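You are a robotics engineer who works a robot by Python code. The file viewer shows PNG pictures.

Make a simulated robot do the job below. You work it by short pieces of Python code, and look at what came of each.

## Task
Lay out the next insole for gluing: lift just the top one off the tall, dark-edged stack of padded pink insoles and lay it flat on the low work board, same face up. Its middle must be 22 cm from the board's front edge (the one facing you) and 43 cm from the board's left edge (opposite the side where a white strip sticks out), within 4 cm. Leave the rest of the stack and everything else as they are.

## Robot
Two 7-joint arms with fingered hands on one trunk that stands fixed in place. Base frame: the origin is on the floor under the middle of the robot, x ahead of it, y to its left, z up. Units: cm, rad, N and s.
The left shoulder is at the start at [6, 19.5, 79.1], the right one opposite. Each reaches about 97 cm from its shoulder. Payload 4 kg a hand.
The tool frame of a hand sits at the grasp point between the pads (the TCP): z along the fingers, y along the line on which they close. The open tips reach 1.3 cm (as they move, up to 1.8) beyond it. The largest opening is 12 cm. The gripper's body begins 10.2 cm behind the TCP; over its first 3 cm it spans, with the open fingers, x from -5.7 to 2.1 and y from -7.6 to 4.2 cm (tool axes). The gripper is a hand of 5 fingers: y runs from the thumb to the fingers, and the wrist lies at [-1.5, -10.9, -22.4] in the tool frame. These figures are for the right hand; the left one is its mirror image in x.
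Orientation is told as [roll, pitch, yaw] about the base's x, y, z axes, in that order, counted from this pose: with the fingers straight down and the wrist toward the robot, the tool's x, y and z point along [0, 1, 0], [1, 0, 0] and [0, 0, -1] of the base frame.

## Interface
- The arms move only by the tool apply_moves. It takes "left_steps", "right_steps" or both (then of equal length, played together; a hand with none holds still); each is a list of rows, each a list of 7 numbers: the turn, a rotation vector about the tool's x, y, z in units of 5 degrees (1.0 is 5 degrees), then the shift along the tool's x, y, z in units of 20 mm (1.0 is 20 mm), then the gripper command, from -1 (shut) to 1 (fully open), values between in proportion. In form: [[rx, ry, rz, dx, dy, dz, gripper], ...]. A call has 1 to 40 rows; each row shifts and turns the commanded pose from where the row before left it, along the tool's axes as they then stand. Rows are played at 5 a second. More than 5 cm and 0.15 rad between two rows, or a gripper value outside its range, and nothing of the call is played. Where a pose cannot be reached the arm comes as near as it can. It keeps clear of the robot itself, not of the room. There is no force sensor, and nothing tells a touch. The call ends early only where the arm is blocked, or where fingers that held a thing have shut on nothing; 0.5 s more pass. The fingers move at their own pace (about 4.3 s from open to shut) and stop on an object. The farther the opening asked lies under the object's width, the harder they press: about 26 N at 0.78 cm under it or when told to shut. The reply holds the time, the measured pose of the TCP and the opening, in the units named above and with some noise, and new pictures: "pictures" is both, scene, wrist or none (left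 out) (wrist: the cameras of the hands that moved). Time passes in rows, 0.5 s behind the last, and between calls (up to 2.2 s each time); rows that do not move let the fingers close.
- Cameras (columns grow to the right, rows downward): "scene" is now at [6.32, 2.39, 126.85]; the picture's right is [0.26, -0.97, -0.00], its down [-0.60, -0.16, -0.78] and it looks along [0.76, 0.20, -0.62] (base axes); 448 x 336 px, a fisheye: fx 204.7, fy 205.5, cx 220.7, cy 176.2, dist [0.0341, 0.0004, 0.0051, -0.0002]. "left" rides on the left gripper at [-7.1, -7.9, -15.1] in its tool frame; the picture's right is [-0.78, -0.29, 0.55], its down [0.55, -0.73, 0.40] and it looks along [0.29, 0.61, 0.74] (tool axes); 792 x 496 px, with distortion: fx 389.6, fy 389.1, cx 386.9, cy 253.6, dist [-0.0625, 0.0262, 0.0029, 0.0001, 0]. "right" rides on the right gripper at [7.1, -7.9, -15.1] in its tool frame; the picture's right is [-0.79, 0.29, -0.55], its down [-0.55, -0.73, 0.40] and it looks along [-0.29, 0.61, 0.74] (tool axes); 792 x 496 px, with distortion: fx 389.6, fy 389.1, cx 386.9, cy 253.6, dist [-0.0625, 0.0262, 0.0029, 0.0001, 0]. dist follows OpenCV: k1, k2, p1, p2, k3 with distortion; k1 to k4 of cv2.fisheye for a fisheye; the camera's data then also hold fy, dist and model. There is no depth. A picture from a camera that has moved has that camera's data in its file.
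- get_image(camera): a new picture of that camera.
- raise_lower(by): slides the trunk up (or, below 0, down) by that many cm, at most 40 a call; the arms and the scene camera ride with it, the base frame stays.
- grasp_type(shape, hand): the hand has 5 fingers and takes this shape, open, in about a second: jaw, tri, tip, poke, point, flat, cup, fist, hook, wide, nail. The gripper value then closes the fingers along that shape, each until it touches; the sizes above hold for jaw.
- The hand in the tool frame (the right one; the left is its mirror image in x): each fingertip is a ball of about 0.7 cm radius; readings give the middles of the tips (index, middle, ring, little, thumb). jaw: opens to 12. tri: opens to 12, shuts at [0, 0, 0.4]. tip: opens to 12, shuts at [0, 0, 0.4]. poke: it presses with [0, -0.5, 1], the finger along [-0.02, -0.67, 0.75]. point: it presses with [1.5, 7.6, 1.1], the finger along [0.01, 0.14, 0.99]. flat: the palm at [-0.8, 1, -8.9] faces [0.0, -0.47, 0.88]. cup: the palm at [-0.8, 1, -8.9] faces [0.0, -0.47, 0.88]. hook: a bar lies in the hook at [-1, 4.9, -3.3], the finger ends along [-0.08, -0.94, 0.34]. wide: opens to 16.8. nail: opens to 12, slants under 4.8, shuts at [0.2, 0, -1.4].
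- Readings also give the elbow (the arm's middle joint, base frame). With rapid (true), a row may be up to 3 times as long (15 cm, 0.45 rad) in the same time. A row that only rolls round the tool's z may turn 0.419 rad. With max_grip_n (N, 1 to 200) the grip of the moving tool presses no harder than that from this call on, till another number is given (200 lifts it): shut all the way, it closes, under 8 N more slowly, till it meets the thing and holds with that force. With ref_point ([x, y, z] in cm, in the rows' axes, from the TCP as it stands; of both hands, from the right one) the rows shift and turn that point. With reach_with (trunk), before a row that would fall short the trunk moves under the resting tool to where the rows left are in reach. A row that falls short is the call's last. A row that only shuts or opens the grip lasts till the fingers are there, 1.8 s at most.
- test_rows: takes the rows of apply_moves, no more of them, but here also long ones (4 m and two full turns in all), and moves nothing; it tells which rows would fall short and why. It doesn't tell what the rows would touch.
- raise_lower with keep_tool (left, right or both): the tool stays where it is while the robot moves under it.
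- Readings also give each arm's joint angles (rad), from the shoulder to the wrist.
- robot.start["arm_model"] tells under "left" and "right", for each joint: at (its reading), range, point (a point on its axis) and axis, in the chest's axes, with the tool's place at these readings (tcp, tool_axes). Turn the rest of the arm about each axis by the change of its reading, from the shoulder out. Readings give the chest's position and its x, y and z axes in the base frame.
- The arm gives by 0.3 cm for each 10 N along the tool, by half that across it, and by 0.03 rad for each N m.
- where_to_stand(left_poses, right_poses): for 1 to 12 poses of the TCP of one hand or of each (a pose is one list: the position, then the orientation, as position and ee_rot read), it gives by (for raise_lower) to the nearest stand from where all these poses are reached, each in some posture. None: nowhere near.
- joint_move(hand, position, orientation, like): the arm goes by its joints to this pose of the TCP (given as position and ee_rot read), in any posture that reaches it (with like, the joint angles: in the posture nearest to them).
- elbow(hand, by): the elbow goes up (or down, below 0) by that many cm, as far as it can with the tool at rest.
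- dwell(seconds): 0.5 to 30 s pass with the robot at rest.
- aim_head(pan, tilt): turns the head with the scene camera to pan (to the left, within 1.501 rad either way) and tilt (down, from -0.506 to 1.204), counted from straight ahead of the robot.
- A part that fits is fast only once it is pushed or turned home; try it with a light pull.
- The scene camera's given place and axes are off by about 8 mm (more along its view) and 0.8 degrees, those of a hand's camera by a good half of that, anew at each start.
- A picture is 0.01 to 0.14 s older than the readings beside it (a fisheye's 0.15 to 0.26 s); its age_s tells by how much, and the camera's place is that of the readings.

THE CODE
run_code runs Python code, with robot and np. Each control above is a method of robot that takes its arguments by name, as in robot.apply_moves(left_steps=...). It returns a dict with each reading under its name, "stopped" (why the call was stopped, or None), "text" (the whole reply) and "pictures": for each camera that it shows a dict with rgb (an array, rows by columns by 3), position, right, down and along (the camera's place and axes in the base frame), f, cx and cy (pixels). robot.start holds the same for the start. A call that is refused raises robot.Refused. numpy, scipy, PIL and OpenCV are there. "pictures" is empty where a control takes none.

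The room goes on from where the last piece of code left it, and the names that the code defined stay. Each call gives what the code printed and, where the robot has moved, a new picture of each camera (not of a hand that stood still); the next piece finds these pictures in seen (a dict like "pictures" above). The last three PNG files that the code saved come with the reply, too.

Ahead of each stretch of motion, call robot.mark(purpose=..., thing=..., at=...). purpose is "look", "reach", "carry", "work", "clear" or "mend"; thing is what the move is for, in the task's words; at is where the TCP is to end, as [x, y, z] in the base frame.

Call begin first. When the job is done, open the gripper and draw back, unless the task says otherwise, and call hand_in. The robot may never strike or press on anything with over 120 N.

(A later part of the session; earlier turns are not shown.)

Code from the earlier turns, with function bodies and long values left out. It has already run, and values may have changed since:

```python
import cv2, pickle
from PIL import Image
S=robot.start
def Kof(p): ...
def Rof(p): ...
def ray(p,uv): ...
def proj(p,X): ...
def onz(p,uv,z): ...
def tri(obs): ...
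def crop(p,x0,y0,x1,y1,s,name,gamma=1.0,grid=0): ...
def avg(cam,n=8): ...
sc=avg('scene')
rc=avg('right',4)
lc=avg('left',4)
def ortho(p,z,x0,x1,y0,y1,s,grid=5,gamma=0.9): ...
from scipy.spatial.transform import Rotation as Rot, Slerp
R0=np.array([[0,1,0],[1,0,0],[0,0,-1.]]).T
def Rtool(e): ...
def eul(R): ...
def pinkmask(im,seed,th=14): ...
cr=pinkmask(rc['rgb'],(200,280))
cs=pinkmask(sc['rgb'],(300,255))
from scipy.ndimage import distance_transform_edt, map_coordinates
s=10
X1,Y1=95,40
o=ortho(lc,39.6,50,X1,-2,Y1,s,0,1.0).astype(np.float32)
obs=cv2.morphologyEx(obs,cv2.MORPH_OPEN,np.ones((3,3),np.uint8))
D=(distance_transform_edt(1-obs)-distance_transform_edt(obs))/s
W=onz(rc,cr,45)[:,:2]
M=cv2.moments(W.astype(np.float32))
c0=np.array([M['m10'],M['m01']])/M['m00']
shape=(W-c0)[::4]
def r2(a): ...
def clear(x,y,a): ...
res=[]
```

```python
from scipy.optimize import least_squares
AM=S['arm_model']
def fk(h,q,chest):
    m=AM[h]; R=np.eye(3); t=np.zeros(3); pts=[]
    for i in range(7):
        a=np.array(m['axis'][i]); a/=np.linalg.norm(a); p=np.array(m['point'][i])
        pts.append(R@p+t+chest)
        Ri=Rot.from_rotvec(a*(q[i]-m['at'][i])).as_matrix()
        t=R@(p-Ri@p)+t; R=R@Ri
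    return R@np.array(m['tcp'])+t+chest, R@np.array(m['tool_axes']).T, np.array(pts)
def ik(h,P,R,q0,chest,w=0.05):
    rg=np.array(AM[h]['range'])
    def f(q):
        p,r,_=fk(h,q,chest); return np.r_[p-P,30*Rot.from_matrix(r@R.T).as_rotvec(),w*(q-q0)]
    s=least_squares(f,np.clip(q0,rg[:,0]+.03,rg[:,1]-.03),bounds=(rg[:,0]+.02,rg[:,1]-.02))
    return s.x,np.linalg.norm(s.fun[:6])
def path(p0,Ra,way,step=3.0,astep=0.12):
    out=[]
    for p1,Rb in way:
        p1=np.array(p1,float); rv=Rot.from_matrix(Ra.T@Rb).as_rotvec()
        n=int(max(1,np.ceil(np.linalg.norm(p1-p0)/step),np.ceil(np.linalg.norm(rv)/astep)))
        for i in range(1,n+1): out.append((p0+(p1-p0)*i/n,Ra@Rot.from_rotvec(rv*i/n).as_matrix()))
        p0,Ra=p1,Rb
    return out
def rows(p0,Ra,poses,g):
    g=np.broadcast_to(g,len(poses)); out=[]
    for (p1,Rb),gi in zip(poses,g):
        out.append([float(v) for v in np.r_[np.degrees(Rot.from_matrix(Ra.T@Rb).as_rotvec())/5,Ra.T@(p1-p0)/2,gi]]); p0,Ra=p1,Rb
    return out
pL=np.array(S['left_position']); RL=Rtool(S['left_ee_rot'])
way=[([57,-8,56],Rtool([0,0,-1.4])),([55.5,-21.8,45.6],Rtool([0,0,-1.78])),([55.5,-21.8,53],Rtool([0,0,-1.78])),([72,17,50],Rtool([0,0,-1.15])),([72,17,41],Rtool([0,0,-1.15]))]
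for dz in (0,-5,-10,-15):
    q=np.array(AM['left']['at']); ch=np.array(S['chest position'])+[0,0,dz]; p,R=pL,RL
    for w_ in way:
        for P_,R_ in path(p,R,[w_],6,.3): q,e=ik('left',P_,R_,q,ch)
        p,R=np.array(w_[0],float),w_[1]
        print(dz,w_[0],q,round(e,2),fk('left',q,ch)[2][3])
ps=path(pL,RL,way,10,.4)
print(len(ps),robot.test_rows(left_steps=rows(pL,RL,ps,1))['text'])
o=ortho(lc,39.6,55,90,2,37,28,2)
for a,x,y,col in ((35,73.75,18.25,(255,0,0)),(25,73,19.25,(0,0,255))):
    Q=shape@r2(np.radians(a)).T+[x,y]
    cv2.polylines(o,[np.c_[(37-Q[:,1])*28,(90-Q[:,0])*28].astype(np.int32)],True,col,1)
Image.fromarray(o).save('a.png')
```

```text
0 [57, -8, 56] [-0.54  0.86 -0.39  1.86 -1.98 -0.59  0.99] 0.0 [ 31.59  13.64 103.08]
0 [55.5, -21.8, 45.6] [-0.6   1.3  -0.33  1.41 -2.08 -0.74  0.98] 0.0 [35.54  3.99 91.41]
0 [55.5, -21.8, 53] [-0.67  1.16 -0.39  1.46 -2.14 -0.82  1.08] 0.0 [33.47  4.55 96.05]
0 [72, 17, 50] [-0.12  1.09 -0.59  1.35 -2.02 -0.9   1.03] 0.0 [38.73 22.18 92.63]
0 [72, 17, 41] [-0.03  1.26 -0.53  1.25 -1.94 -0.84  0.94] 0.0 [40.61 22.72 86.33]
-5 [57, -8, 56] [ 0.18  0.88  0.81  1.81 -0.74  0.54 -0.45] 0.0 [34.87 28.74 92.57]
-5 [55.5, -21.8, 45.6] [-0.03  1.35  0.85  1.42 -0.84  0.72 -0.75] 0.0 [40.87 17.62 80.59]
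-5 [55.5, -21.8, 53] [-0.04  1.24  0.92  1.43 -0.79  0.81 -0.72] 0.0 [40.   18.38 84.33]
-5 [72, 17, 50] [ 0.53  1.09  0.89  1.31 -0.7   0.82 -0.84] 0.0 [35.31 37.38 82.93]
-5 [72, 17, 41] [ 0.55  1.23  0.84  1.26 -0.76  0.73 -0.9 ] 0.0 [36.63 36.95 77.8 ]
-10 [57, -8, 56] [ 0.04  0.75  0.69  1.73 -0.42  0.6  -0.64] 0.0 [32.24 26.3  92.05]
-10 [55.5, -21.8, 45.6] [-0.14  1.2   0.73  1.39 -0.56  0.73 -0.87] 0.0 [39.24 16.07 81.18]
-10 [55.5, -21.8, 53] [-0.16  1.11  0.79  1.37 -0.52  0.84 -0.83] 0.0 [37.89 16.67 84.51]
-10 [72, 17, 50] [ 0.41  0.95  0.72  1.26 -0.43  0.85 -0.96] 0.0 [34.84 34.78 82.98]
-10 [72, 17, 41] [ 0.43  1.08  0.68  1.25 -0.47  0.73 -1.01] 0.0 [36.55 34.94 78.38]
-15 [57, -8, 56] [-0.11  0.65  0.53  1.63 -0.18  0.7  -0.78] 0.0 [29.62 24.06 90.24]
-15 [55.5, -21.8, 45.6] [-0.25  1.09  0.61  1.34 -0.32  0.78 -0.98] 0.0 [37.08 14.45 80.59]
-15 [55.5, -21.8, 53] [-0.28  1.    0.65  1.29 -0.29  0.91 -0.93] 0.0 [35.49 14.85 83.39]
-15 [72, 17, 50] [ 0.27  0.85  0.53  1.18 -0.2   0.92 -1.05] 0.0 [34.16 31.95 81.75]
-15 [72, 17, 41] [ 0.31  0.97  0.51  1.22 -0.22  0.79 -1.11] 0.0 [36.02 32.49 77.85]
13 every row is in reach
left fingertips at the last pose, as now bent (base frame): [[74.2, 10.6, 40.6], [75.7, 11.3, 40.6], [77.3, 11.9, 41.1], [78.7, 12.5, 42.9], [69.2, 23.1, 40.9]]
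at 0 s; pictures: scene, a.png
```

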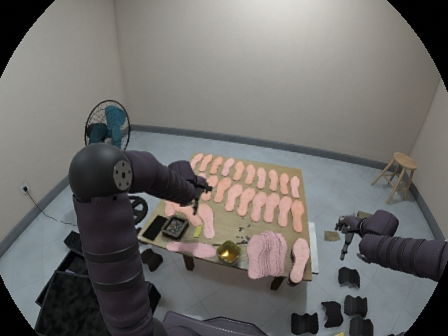

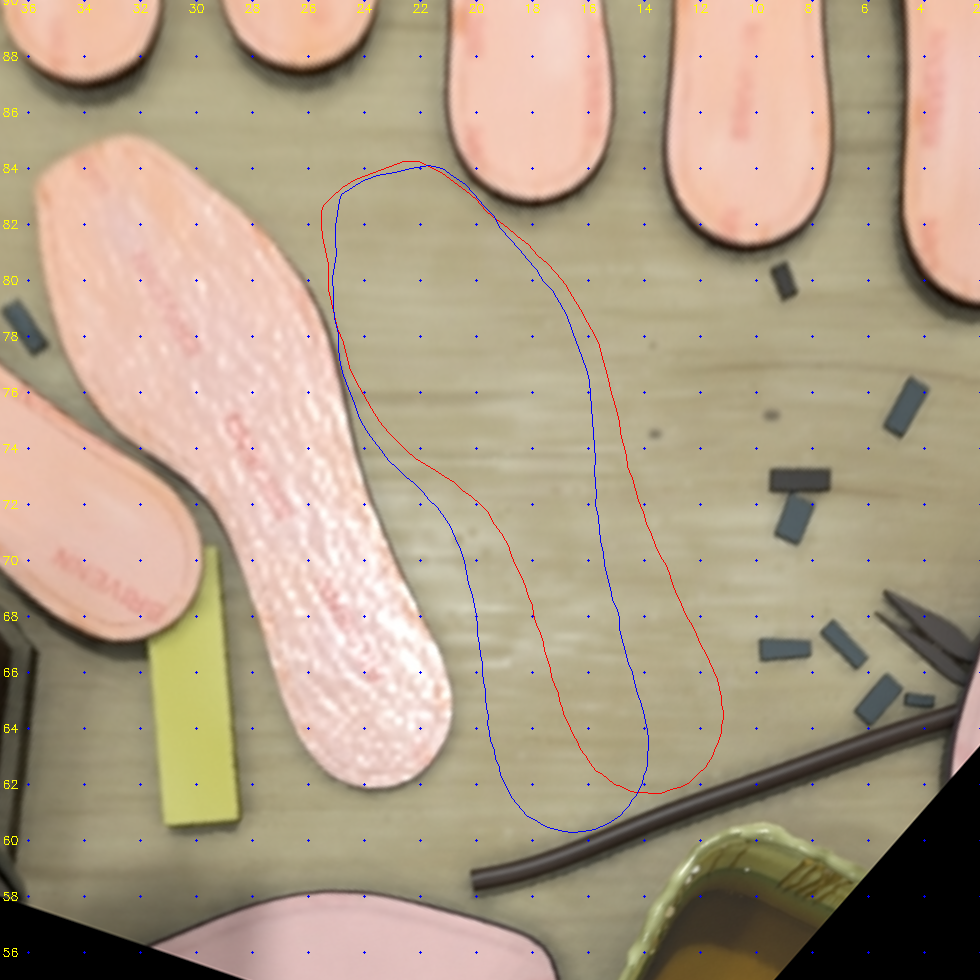

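```python
robot.mark(purpose="reach",thing="top insole of the tall dark-edged stack",at=[54.5,-21.9,46])
r=robot.grasp_type(shape='tri',hand='left'); print(r['text'])
cmd=[np.array(S['left_position']),Rtool([0,0,0])]; gcur=1.0
views=[dict(p=lc,r=S)]
def go(way,g=None,step=3.0,astep=0.12,n=6,**kw):
    global cmd,gcur,last
    ps=path(cmd[0],cmd[1],way,step,astep)
    g=gcur if g is None else g
    gs=np.linspace(gcur,g,len(ps)+1)[1:]
    last=robot.apply_moves(left_steps=rows(cmd[0],cmd[1],ps,gs),**kw)
    cmd=[ps[-1][0],ps[-1][1]]; gcur=g
    print(last['text'])
    views.append(dict(p=avg('left',n),r=last))
    return last
r=go([([58,0,57],Rtool([0,0,-1.25]))],g=0.5)
```

```text
t: 0.9
left_position: [62.39, 26.17, 65.79]
left_ee_rot: [0.0, 0.003, -0.001]
left_width: 11.99
left_shape: tri
left_fingertips: [[-0.82, 6.7, 0.51], [0.81, 6.68, 0.43], [2.42, -1.15, -5.92], [3.77, -1.17, -6.77], [0.01, -6.66, 0.1]]
left_joint angles: [-0.412, 0.396, -0.555, 2.105, -1.272, 0.052, 1.101]
left_elbow: [22.01, 25.71, 110.05]
right_position: [52.48, -31.11, 68.18]
right_ee_rot: [0.0, 0.001, -0.002]
right_width: 11.94
right_shape: jaw
right_fingertips: [[0.57, 6.73, 0.49], [-1.11, 6.71, 0.55], [-2.79, 6.65, 0.02], [-4.27, 6.9, -1.82], [0.01, -6.62, 0.21]]
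right_joint angles: [0.197, 0.045, -0.012, 2.367, -1.44, 0.143, 1.058]
right_elbow: [11.37, -32.56, 111.49]
trunk travel left (down, up): [-21.3, 37.7]
chest position: [0.19, -0.09, 79.16]
chest axes: [[1.0, 0.0, -0.0016], [0.0, 1.0, 0.0002], [0.0016, -0.0002, 1.0]]
head pan, tilt: [0.26, 0.67]
t: 4.2
left_position: [57.96, -0.09, 57.13]
left_ee_rot: [0.004, 0.007, -1.252]
left_width: 9.06
left_shape: tri
left_fingertips: [[-0.89, 5.21, 0.5], [0.9, 5.23, 0.57], [2.41, -1.01, -6.39], [3.66, -1.08, -7.33], [0.02, -5.3, 0.39]]
left_joint angles: [-0.387, 0.723, -0.346, 1.958, -2.025, -0.511, 1.0]
left_elbow: [30.66, 19.64, 104.96]
right_position: [52.51, -31.08, 68.17]
right_ee_rot: [0.001, 0.001, -0.002]
right_width: 11.94
right_shape: jaw
right_fingertips: [[0.57, 6.73, 0.49], [-1.11, 6.71, 0.55], [-2.79, 6.65, 0.02], [-4.27, 6.9, -1.82], [0.01, -6.62, 0.21]]
right_joint angles: [0.197, 0.045, -0.01, 2.367, -1.436, 0.145, 1.058]
right_elbow: [11.22, -32.94, 111.21]
left joints allow a turn about the tool's z of: [4.887, -0.175]
trunk travel left (down, up): [-21.3, 37.7]
chest position: [0.2, -0.12, 79.15]
chest axes: [[1.0, 0.0, -0.0018], [0.0, 1.0, 0.0006], [0.0018, -0.0006, 1.0]]
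head pan, tilt: [0.26, 0.67]
at 4 s; pictures: scene, left
```

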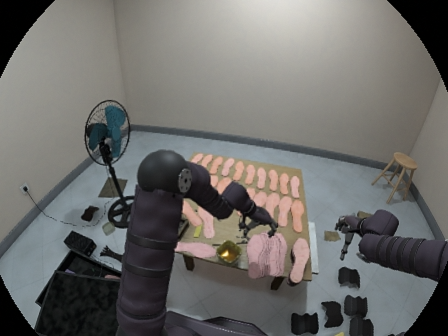

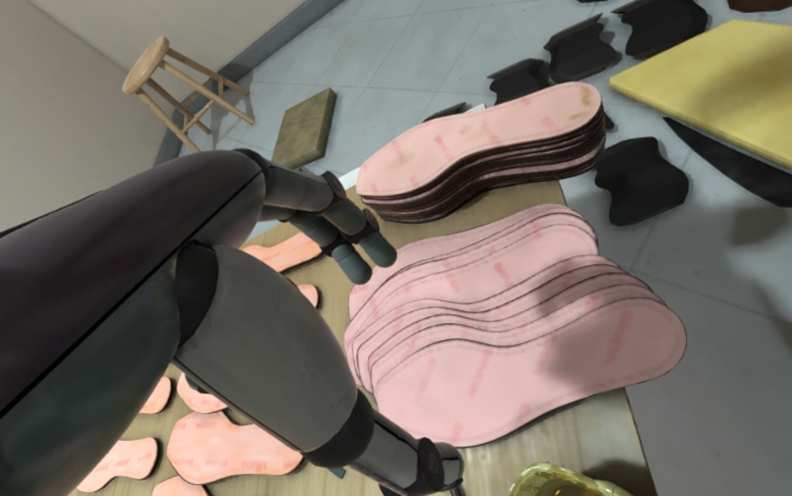

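```python
v1=views[-1]['p']=avg('left',12)
crop(v1,345,70,620,235,5,'a.png',0.55,20)
c1=pinkmask(v1['rgb'],(470,130))
for z in (44,45,45.5,46,46.5,47):
    out=[]
    for p,c in ((rc,cr),(v1,c1)):
        W=onz(p,c,z)[:,:2].astype(np.float32); M=cv2.moments(W)
        out.append((round(M['m10']/M['m00'],2),round(M['m01']/M['m00'],2),round(M['m00'],1),round(float(np.degrees(.5*np.arctan2(2*M['mu11'],M['mu20']-M['mu02']))),1),np.round(cv2.minAreaRect(W)[1],1)))
    print(z,out)
Image.fromarray(np.hstack([ortho(rc,45.5,42,74,-32,-12,30,2),ortho(v1,45.5,42,74,-32,-12,30,2,.7)])).save('b.png')
print(robot.test_rows(left_steps=rows(cmd[0],cmd[1],path(cmd[0],cmd[1],[([55,-14,52],Rtool([0,0,-1.65])),([54.5,-22,49],Rtool([0,0,-1.82])),([54.5,-22,46],Rtool([0,0,-1.82]))]),0.3))['text'])
```

```text
44 [(57.66, -21.97, 151.9, -7.4, array([ 8.5, 25.2])), (58.29, -23.65, 156.4, -6.7, array([ 8.7, 25.7]))]
45 [(57.32, -22.02, 144.2, -7.4, array([ 8.3, 24.6])), (57.95, -22.63, 145.4, -6.7, array([ 8.4, 24.8]))]
45.5 [(57.16, -22.05, 140.4, -7.4, array([ 8.2, 24.3])), (57.78, -22.12, 140.1, -6.7, array([ 8.2, 24.3]))]
46 [(56.99, -22.08, 136.7, -7.4, array([ 8., 24.])), (57.61, -21.61, 134.9, -6.7, array([ 8.1, 23.9]))]
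46.5 [(56.82, -22.1, 133.1, -7.4, array([ 7.9, 23.6])), (57.44, -21.1, 129.8, -6.7, array([ 7.9, 23.4]))]
47 [(56.65, -22.13, 129.5, -7.4, array([ 7.8, 23.3])), (57.27, -20.59, 124.8, -6.7, array([ 7.8, 23. ]))]
every row is in reach
left fingertips at the last pose, as now bent (base frame): [[52.3, -26.8, 45.6], [54.0, -27.3, 45.6], [57.0, -21.6, 52.6], [58.3, -21.9, 53.4], [55.7, -16.9, 45.7]]
at 4 s; pictures: scene, a.png, b.png
```

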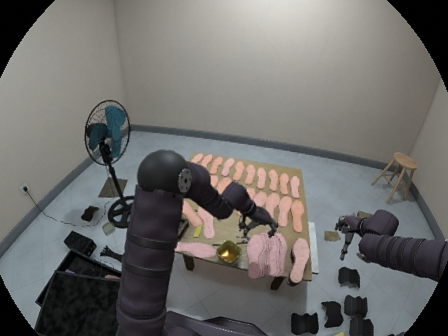

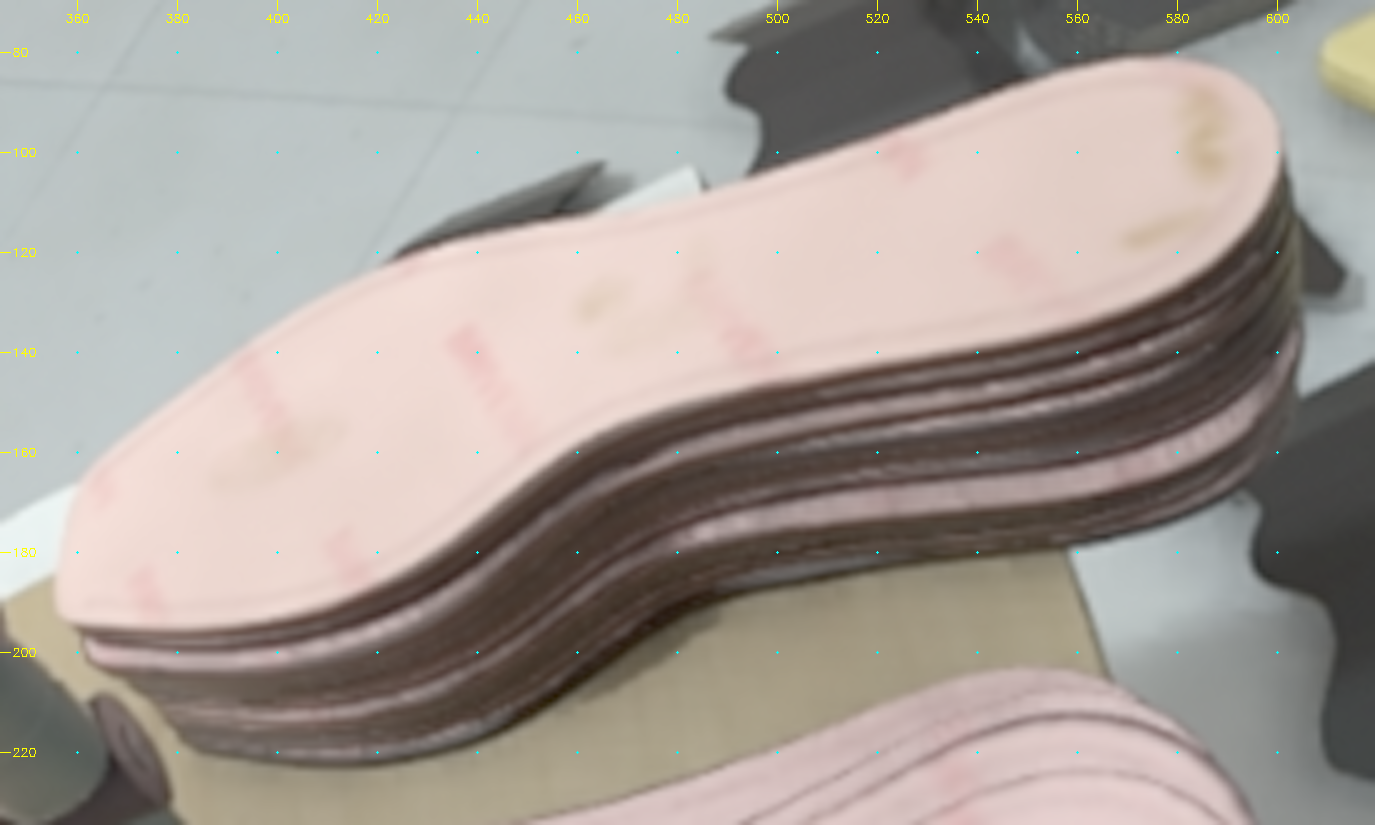

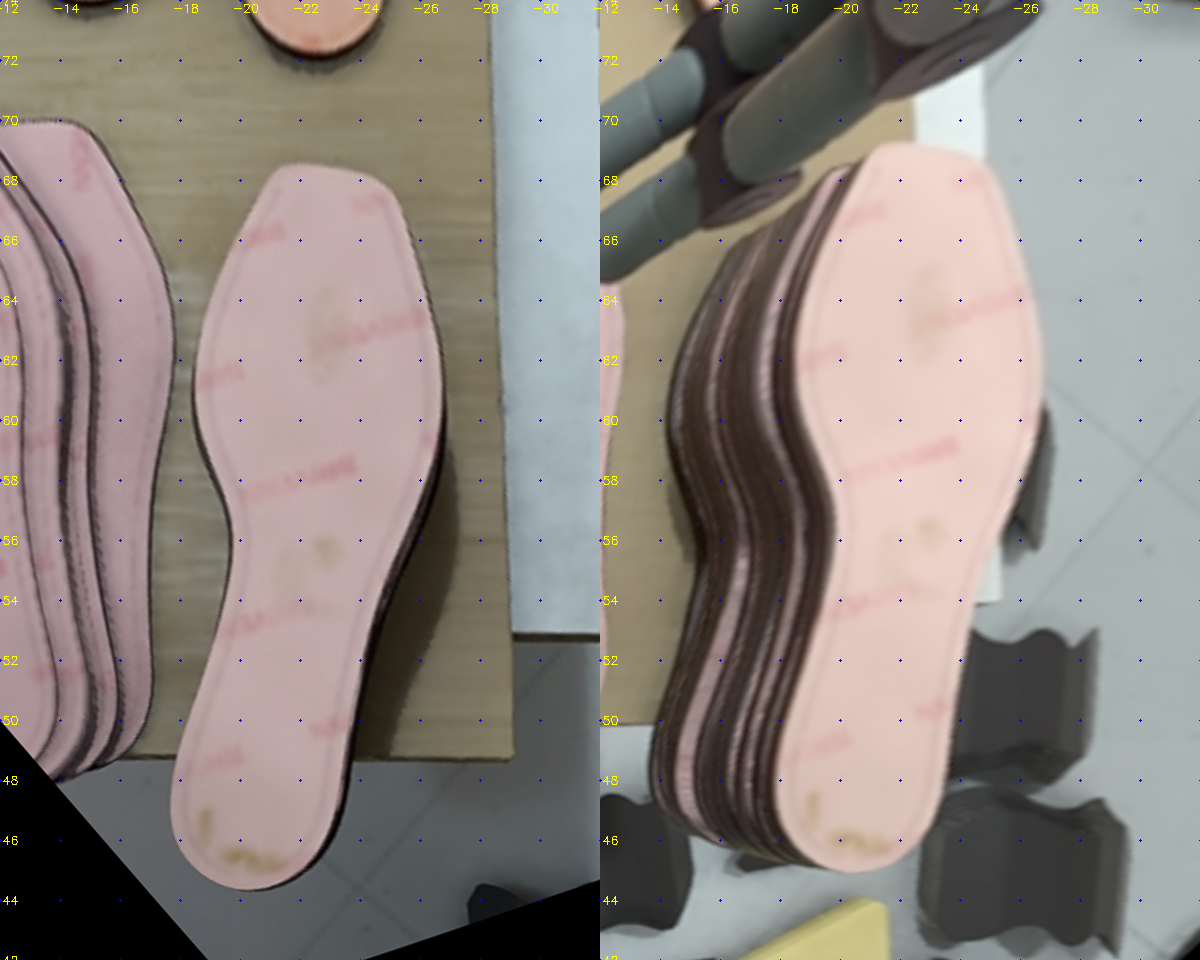

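```python
r=go([([55.8,-15,51.5],Rtool([0,0,-1.7]))],g=0.2)
v2=views[-1]['p']=avg('left',12)
Image.fromarray(np.clip(v2['rgb'],0,255).astype(np.uint8)).resize((1584,992),Image.BICUBIC).save('a.png')
```

```text
t: 6.1
left_position: [55.72, -15.1, 51.64]
left_ee_rot: [-0.002, 0.005, -1.699]
left_width: 7.16
left_shape: tri
left_fingertips: [[-0.84, 4.2, 0.46], [0.96, 4.27, 0.41], [2.47, -1.0, -6.56], [3.66, -1.08, -7.33], [-0.05, -4.45, 0.4]]
left_joint angles: [-0.515, 1.052, -0.288, 1.63, -2.187, -0.691, 1.011]
left_elbow: [34.68, 10.36, 97.71]
right_position: [52.51, -31.1, 68.17]
right_ee_rot: [0.001, 0.001, -0.002]
right_width: 11.94
right_shape: jaw
right_fingertips: [[0.57, 6.73, 0.49], [-1.11, 6.71, 0.55], [-2.79, 6.65, 0.02], [-4.27, 6.9, -1.82], [0.01, -6.62, 0.21]]
right_joint angles: [0.195, 0.045, -0.01, 2.367, -1.436, 0.145, 1.058]
right_elbow: [11.18, -32.51, 111.61]
left joints allow a turn about the tool's z of: [2.443, -0.349]
trunk travel left (down, up): [-21.3, 37.7]
chest position: [0.2, -0.12, 79.1]
chest axes: [[1.0, 0.0001, -0.0019], [-0.0001, 1.0, 0.001], [0.0019, -0.001, 1.0]]
head pan, tilt: [0.26, 0.67]
at 6 s; pictures: scene, left, a.png
```

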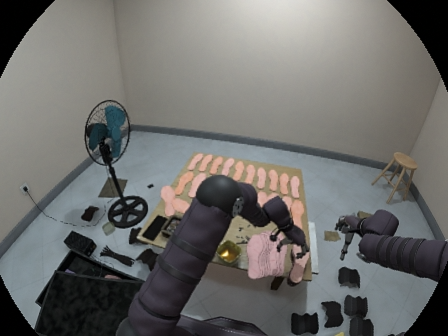

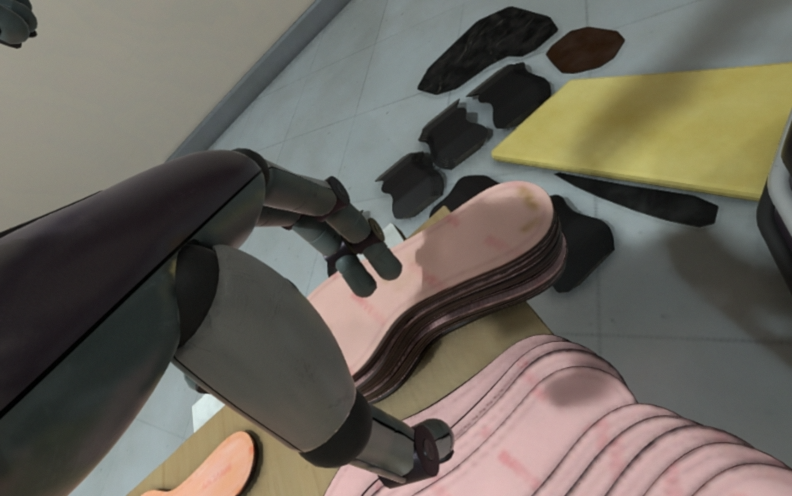

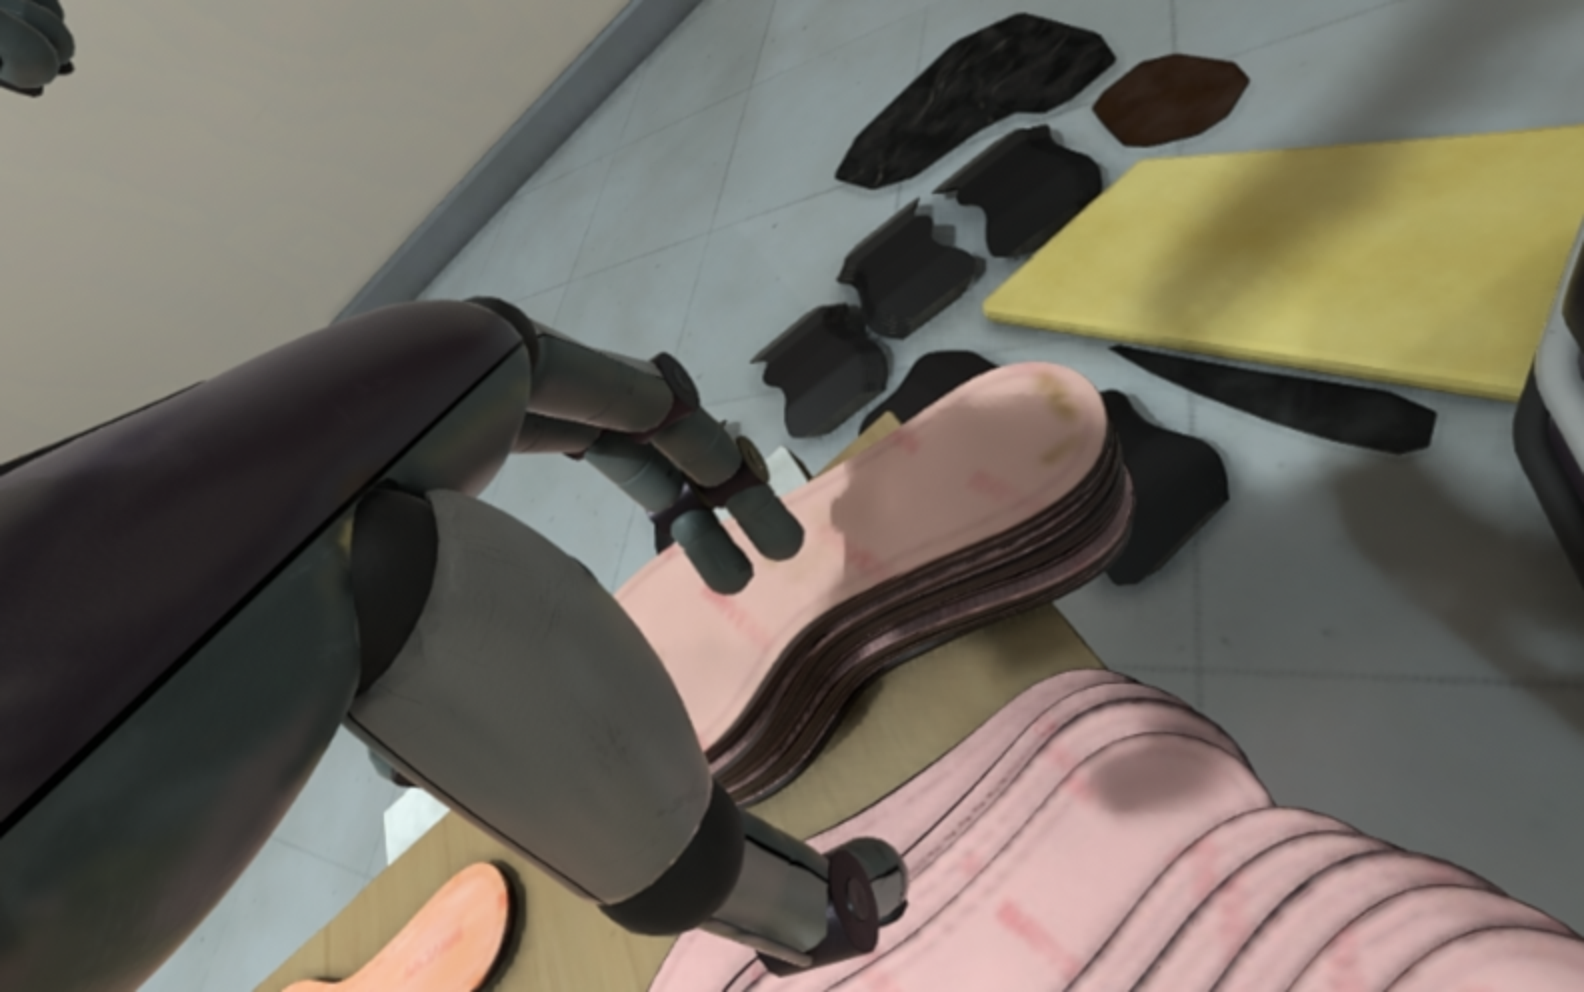

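```python
g_=robot.get_image(camera='left'); print(g_.keys(), g_['text'])
for i in range(3):
    p=robot.get_image(camera='left')['pictures']['left']; print(p['position'],np.array(p['along'])*100)
for v in views:
    R=Rtool(v['r']['left_ee_rot']); t=np.array(v['r']['left_position'])
    print(R.T@(v['p']['position']-t), (R.T@Rof(v['p'])).T.ravel()*10)
tiles=[]
for v in views:
    R=Rtool(v['r']['left_ee_rot']); t=np.array(v['r']['left_position']); p=v['p']
    T=np.array(v['r']['left_fingertips'])@R.T+t; uv=proj(p,T); col=[]
    for (x0,y0) in ((310,210),(390,396)):
        s=5; c=cv2.resize(p['rgb'][y0:y0+100,x0:x0+100].astype(np.float32),None,fx=s,fy=s,interpolation=cv2.INTER_CUBIC)
        c=(255*(np.clip(c,0,255)/255)**.6).astype(np.uint8)
        for u,X in zip(uv,T):
            cv2.circle(c,(int((u[0]-x0+.5)*s),int((u[1]-y0+.5)*s)),int(s*.7*389/np.linalg.norm(X-p['position'])),(255,255,0),1)
        col.append(c)
    tiles.append(np.vstack(col))
Image.fromarray(np.hstack(tiles)).save('a.png')
crop(v2,340,170,580,410,5,'b.png',0.5,20)
```

```text
dict_keys(['stopped', 'text', 'taken', 'pictures']) taken
[49.67 -6.56 66.68] [ 20.17 -64.1  -74.06]
[49.67 -6.56 66.68] [ 20.17 -64.1  -74.06]
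[49.67 -6.56 66.68] [ 20.17 -64.1  -74.06]
[ -7.22  -7.76 -15.09] [-7.84 -2.91  5.47  5.5  -7.35  3.96  2.87  6.12  7.37]
[ -7.06  -7.87 -14.97] [-7.85 -2.89  5.47  5.49 -7.35  3.99  2.86  6.14  7.36]
[ -7.12  -7.77 -14.99] [-7.85 -2.93  5.46  5.51 -7.33  3.99  2.83  6.14  7.37]
at 6 s; pictures: a.png, b.png
```

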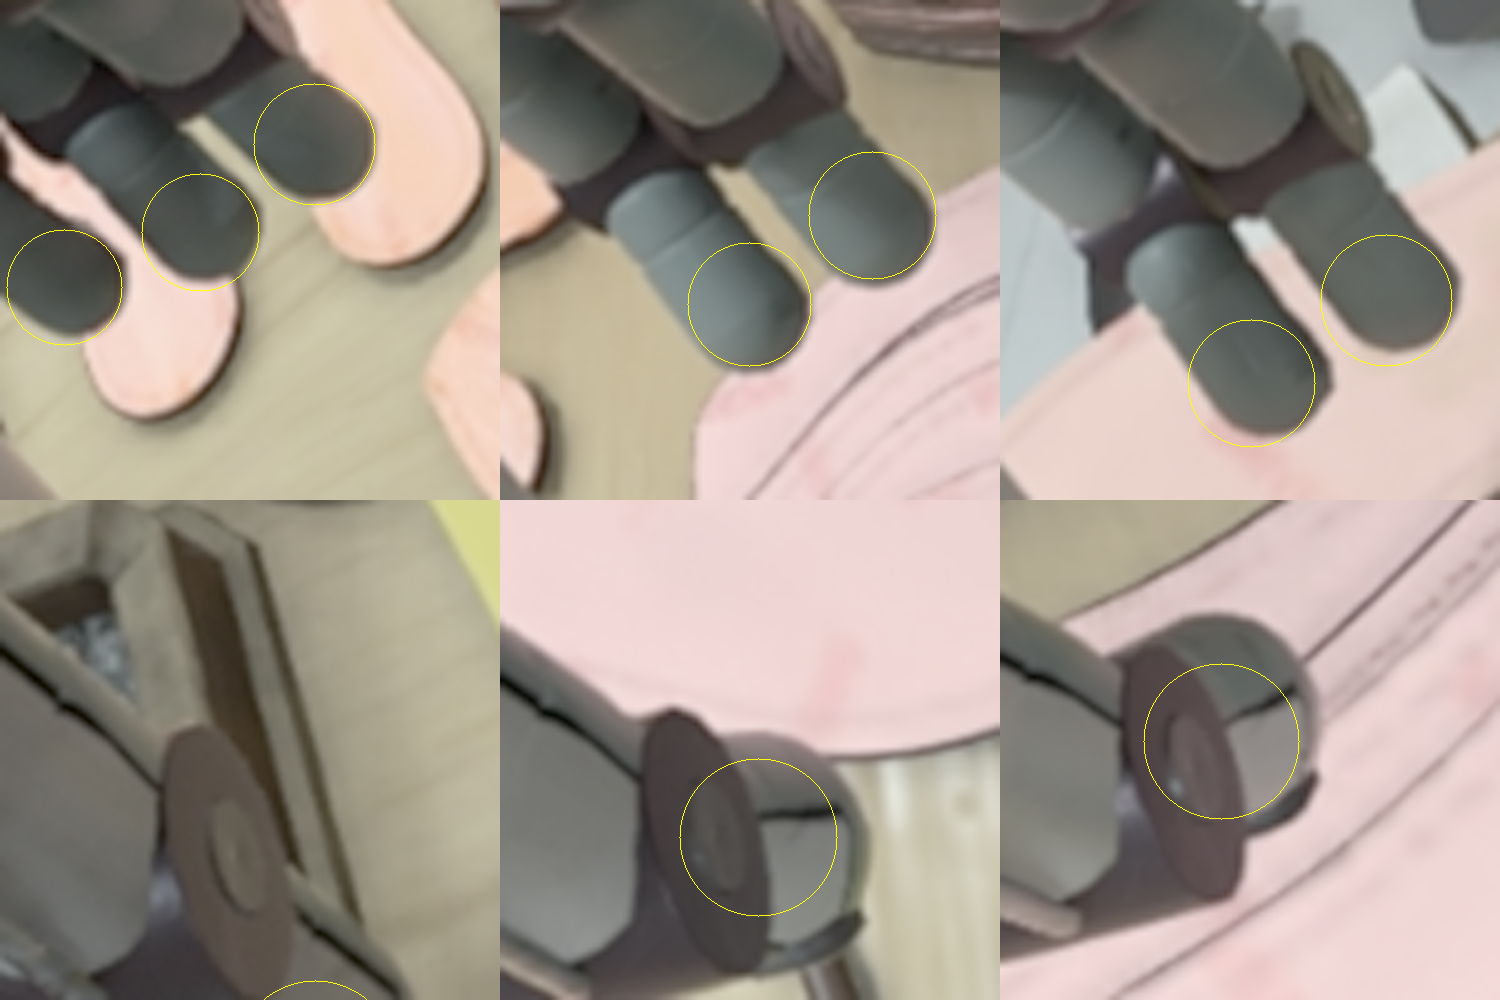

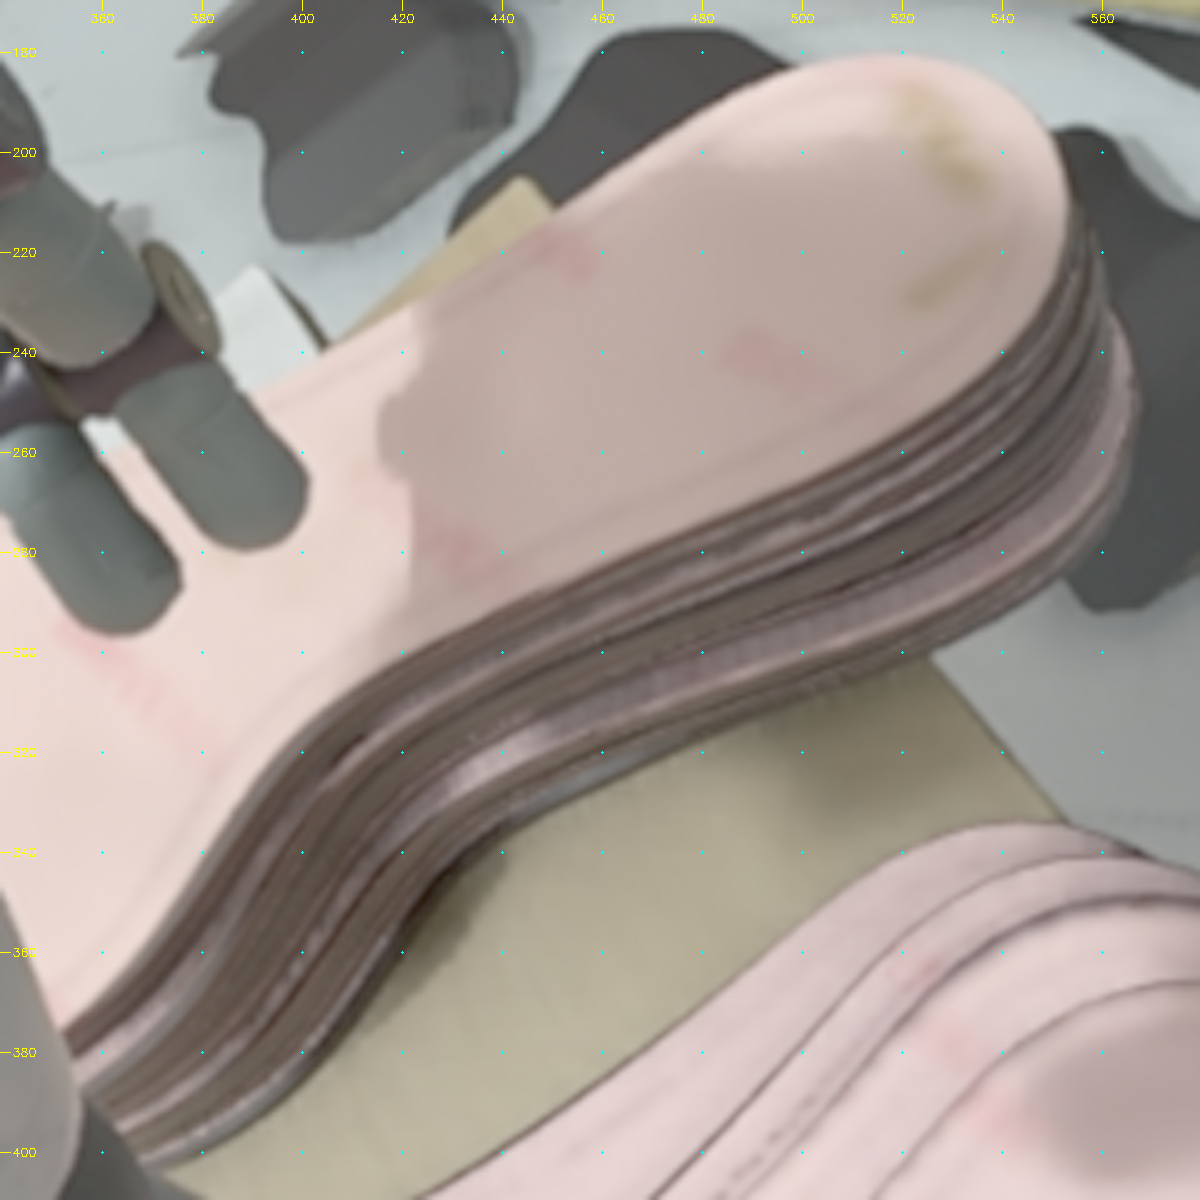

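```python
def orthof(p,z,x0,x1,y0,y1,s,mask=None):
    xs=x1-np.arange(int(round((x1-x0)*s)))/s; ys=y1-np.arange(int(round((y1-y0)*s)))/s
    X,Y=np.meshgrid(xs,ys,indexing='ij')
    uv=proj(p,np.c_[X.ravel(),Y.ravel(),np.full(X.size,z)]).reshape(X.shape+(2,)).astype(np.float32)
    im=cv2.remap(p['rgb'].astype(np.float32),uv[...,0],uv[...,1],cv2.INTER_CUBIC)
    m=np.ones(p['rgb'].shape[:2],np.float32) if mask is None else mask.astype(np.float32)
    return im,cv2.remap(m,uv[...,0],uv[...,1],cv2.INTER_LINEAR)>.99
mL=np.ones((496,792),np.uint8)
cv2.fillPoly(mL,[np.array([[0,225],[150,160],[245,143],[345,170],[390,220],[408,270],[380,305],[330,300],[362,385],[410,415],[460,412],[470,470],[475,496],[370,496],[290,460],[180,395],[80,496],[0,496]])],0)
mR=mL[:,::-1].copy()
def match(pa,ma,pb,mb,z,box,s=8,h=14,sr=12,n=200,th=.93,region=None):
    A,Ma=orthof(pa,z,*box,s,ma); B,Mb=orthof(pb,z,*box,s,mb)
    A=cv2.GaussianBlur(A,(0,0),1.0); B=cv2.GaussianBlur(B,(0,0),1.0)
    ok=cv2.erode(Ma.astype(np.uint8),np.ones((2*h+1,)*2,np.uint8),borderValue=0)&cv2.erode(Mb.astype(np.uint8),np.ones((2*h+9,)*2,np.uint8),borderValue=0)
    e=h+sr+1; ok[:e]=0;ok[-e:]=0;ok[:,:e]=0;ok[:,-e:]=0
    pts=cv2.goodFeaturesToTrack(A[...,0]*1.5-A[...,1]*.5,n,0.01,h*.8,mask=ok,blockSize=2*h-3)
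    out=[]
    if pts is None: return out
    for c,r_ in pts.reshape(-1,2).astype(int):
        C=cv2.matchTemplate(B[r_-h-sr:r_+h+sr+1,c-h-sr:c+h+sr+1],A[r_-h:r_+h+1,c-h:c+h+1],cv2.TM_CCOEFF_NORMED)
        i,j=np.unravel_index(C.argmax(),C.shape)
        if C[i,j]<th or min(i,j)==0 or max(i,j)==2*sr: continue
        g=np.array([C[i+1,j]-C[i-1,j],C[i,j+1]-C[i,j-1]])/2; xy=(C[i+1,j+1]+C[i-1,j-1]-C[i+1,j-1]-C[i-1,j+1])/4
        H=np.array([[C[i+1,j]+C[i-1,j]-2*C[i,j],xy],[xy,C[i,j+1]+C[i,j-1]-2*C[i,j]]])
        ev=np.linalg.eigvalsh(-H)
        if ev[0]<.1*ev[1]: continue
        d=-np.linalg.solve(H,g)
        Xa=np.array([box[1]-r_/s,box[3]-c/s,z]); Xb=Xa-np.array([i-sr+d[0],j-sr+d[1],0])/s
        out.append((proj(pa,Xa)[0],proj(pb,Xb)[0],Xa,Xb-Xa))
    return out
cams=dict(lc=(lc,mL),v1=(v1,mL),v2=(v2,mL),rc=(rc,mR))
MM=[]
for a,b,z,box,s in (('lc','v1',39.9,(72,112,-30,15),8),('lc','rc',39.9,(70,135,-25,20),7),('lc','v2',39.9,(72,112,-30,15),8),('v1','rc',39.9,(74,112,-35,15),8),('v2','rc',39.9,(74,112,-35,15),8),('v1','v2',39.9,(74,112,-35,15),8),
   ('v1','v2',45.5,(40,74,-32,-14),12),('v1','rc',45.5,(40,74,-32,-14),10),('v2','rc',45.5,(40,74,-32,-14),10),('v1','v2',1,(-30,130,-160,-25),3)):
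    m=match(*cams[a],*cams[b],z,box,s)
    print(a,b,z,len(m),np.median([k[3] for k in m],axis=0) if m else '',np.std([k[3] for k in m],axis=0) if m else '')
    MM+=[(a,b,z)+k for k in m]
Image.fromarray(np.hstack([ortho(p,45.5,42,72,-29,-15,32,2,.8) for p in (rc,v1,v2)])).save('b.png')
Image.fromarray(np.hstack([ortho(p,39.9,45,110,-30,15,11,5,.9) for p in (rc,v1,lc)])).save('a.png')
```

```text
lc v1 39.9 5 [1.34 0.24 0.  ] [0.03 0.18 0.  ]
lc rc 39.9 4 [-0.24 -0.21  0.  ] [0.25 0.25 0.  ]
lc v2 39.9 0  
v1 rc 39.9 0  
v2 rc 39.9 0  
v1 v2 39.9 0  
v1 v2 45.5 2 [-0.54 -0.14  0.  ] [0.43 0.01 0.  ]
v1 rc 45.5 2 [-0.63  0.12  0.  ] [0.   0.02 0.  ]
v2 rc 45.5 0  
v1 v2 1 9 [-0.03 -0.38  0.  ] [0.04 0.14 0.  ]
at 6 s; pictures: b.png, a.png
```

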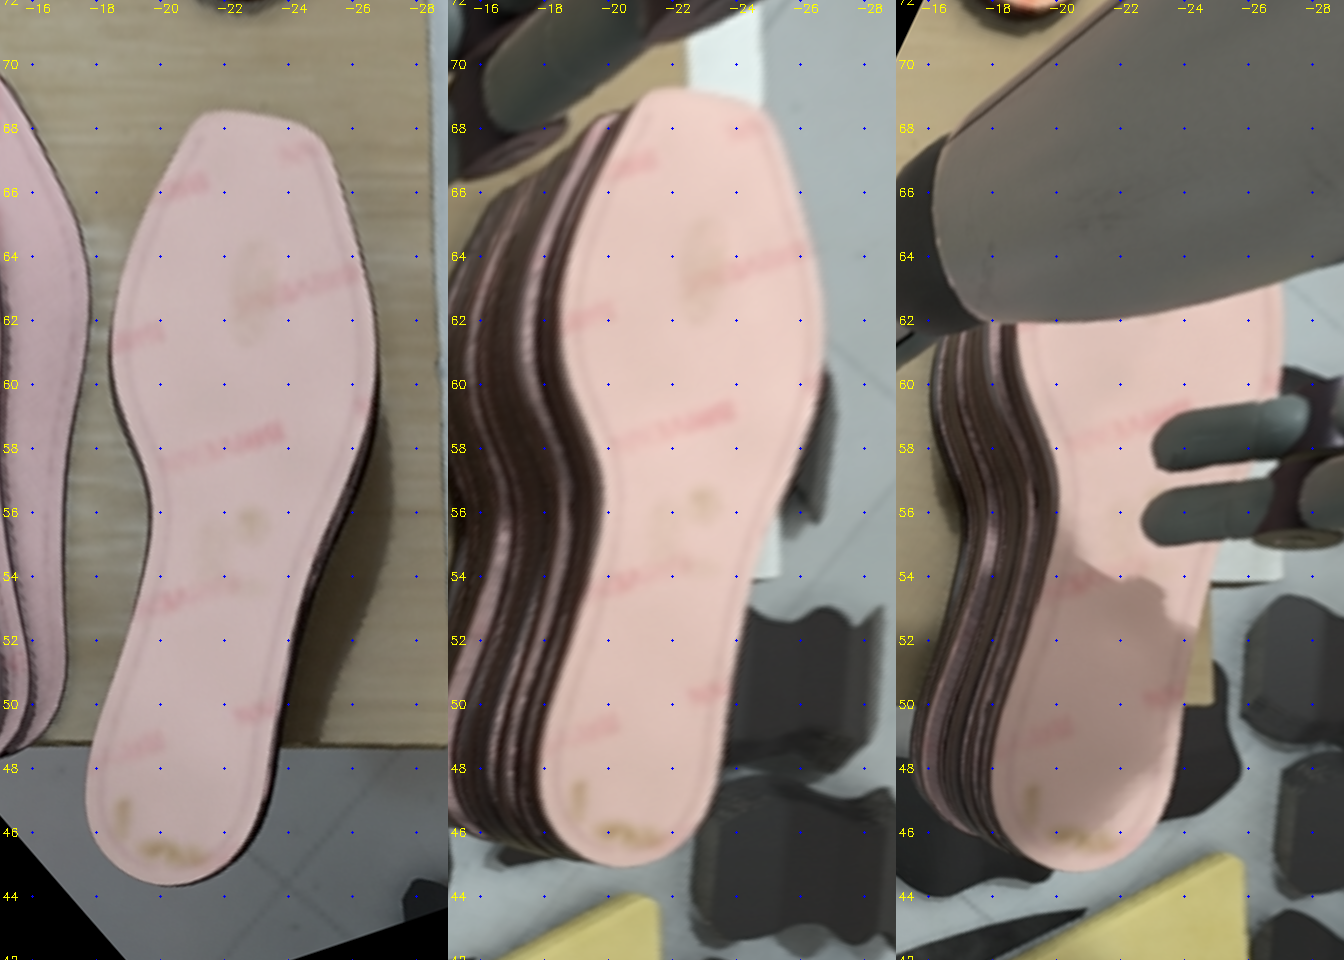

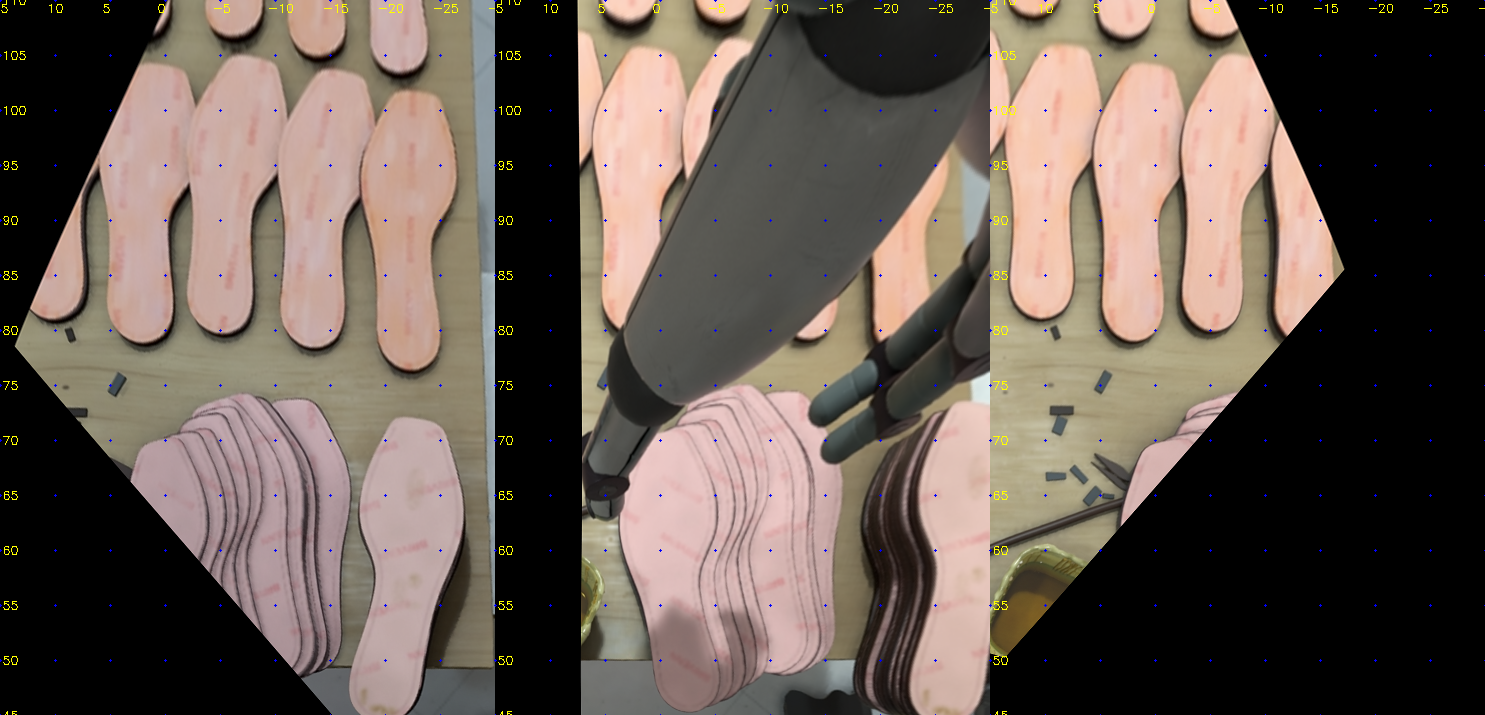

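```python
robot.mark(purpose="reach",thing="top insole of the tall dark-edged stack",at=[55,-22.3,46])
r=go([([55.2,-20.6,49.2],Rtool([0,0,-1.8])),([55.0,-22.3,47.9],Rtool([0,0,-1.83]))],g=0.15,step=2.2,n=12)
v3=views[-1]['p']; rc3=avg('right',12)
crop(v3,320,220,640,496,4,'a.png',0.6,20)
crop(rc3,20,200,300,460,5,'b.png',0.6,20)
```

```text
t: 7.4
left_position: [54.91, -22.34, 48.06]
left_ee_rot: [-0.002, -0.001, -1.833]
left_width: 7.08
left_shape: tri
left_fingertips: [[-0.8, 4.21, 0.52], [0.88, 4.15, 0.48], [2.47, -1.0, -6.56], [3.66, -1.08, -7.33], [0.04, -4.28, 0.39]]
left_joint angles: [-0.583, 1.248, -0.29, 1.403, -2.201, -0.763, 1.042]
left_elbow: [35.34, 5.44, 92.62]
right_position: [52.51, -31.1, 68.17]
right_ee_rot: [0.001, 0.001, -0.002]
right_width: 11.94
right_shape: jaw
right_fingertips: [[0.57, 6.73, 0.49], [-1.11, 6.71, 0.55], [-2.79, 6.65, 0.02], [-4.27, 6.9, -1.82], [0.01, -6.62, 0.21]]
right_joint angles: [0.195, 0.045, -0.01, 2.367, -1.436, 0.147, 1.058]
right_elbow: [11.18, -32.51, 111.61]
left joints allow a turn about the tool's z of: [0.873, -2.094]
trunk travel left (down, up): [-21.3, 37.7]
chest position: [0.2, -0.14, 79.1]
chest axes: [[1.0, 0.0001, -0.0019], [-0.0001, 1.0, 0.0013], [0.0019, -0.0013, 1.0]]
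head pan, tilt: [0.26, 0.67]
at 7 s; pictures: scene, left, a.png, b.png
```

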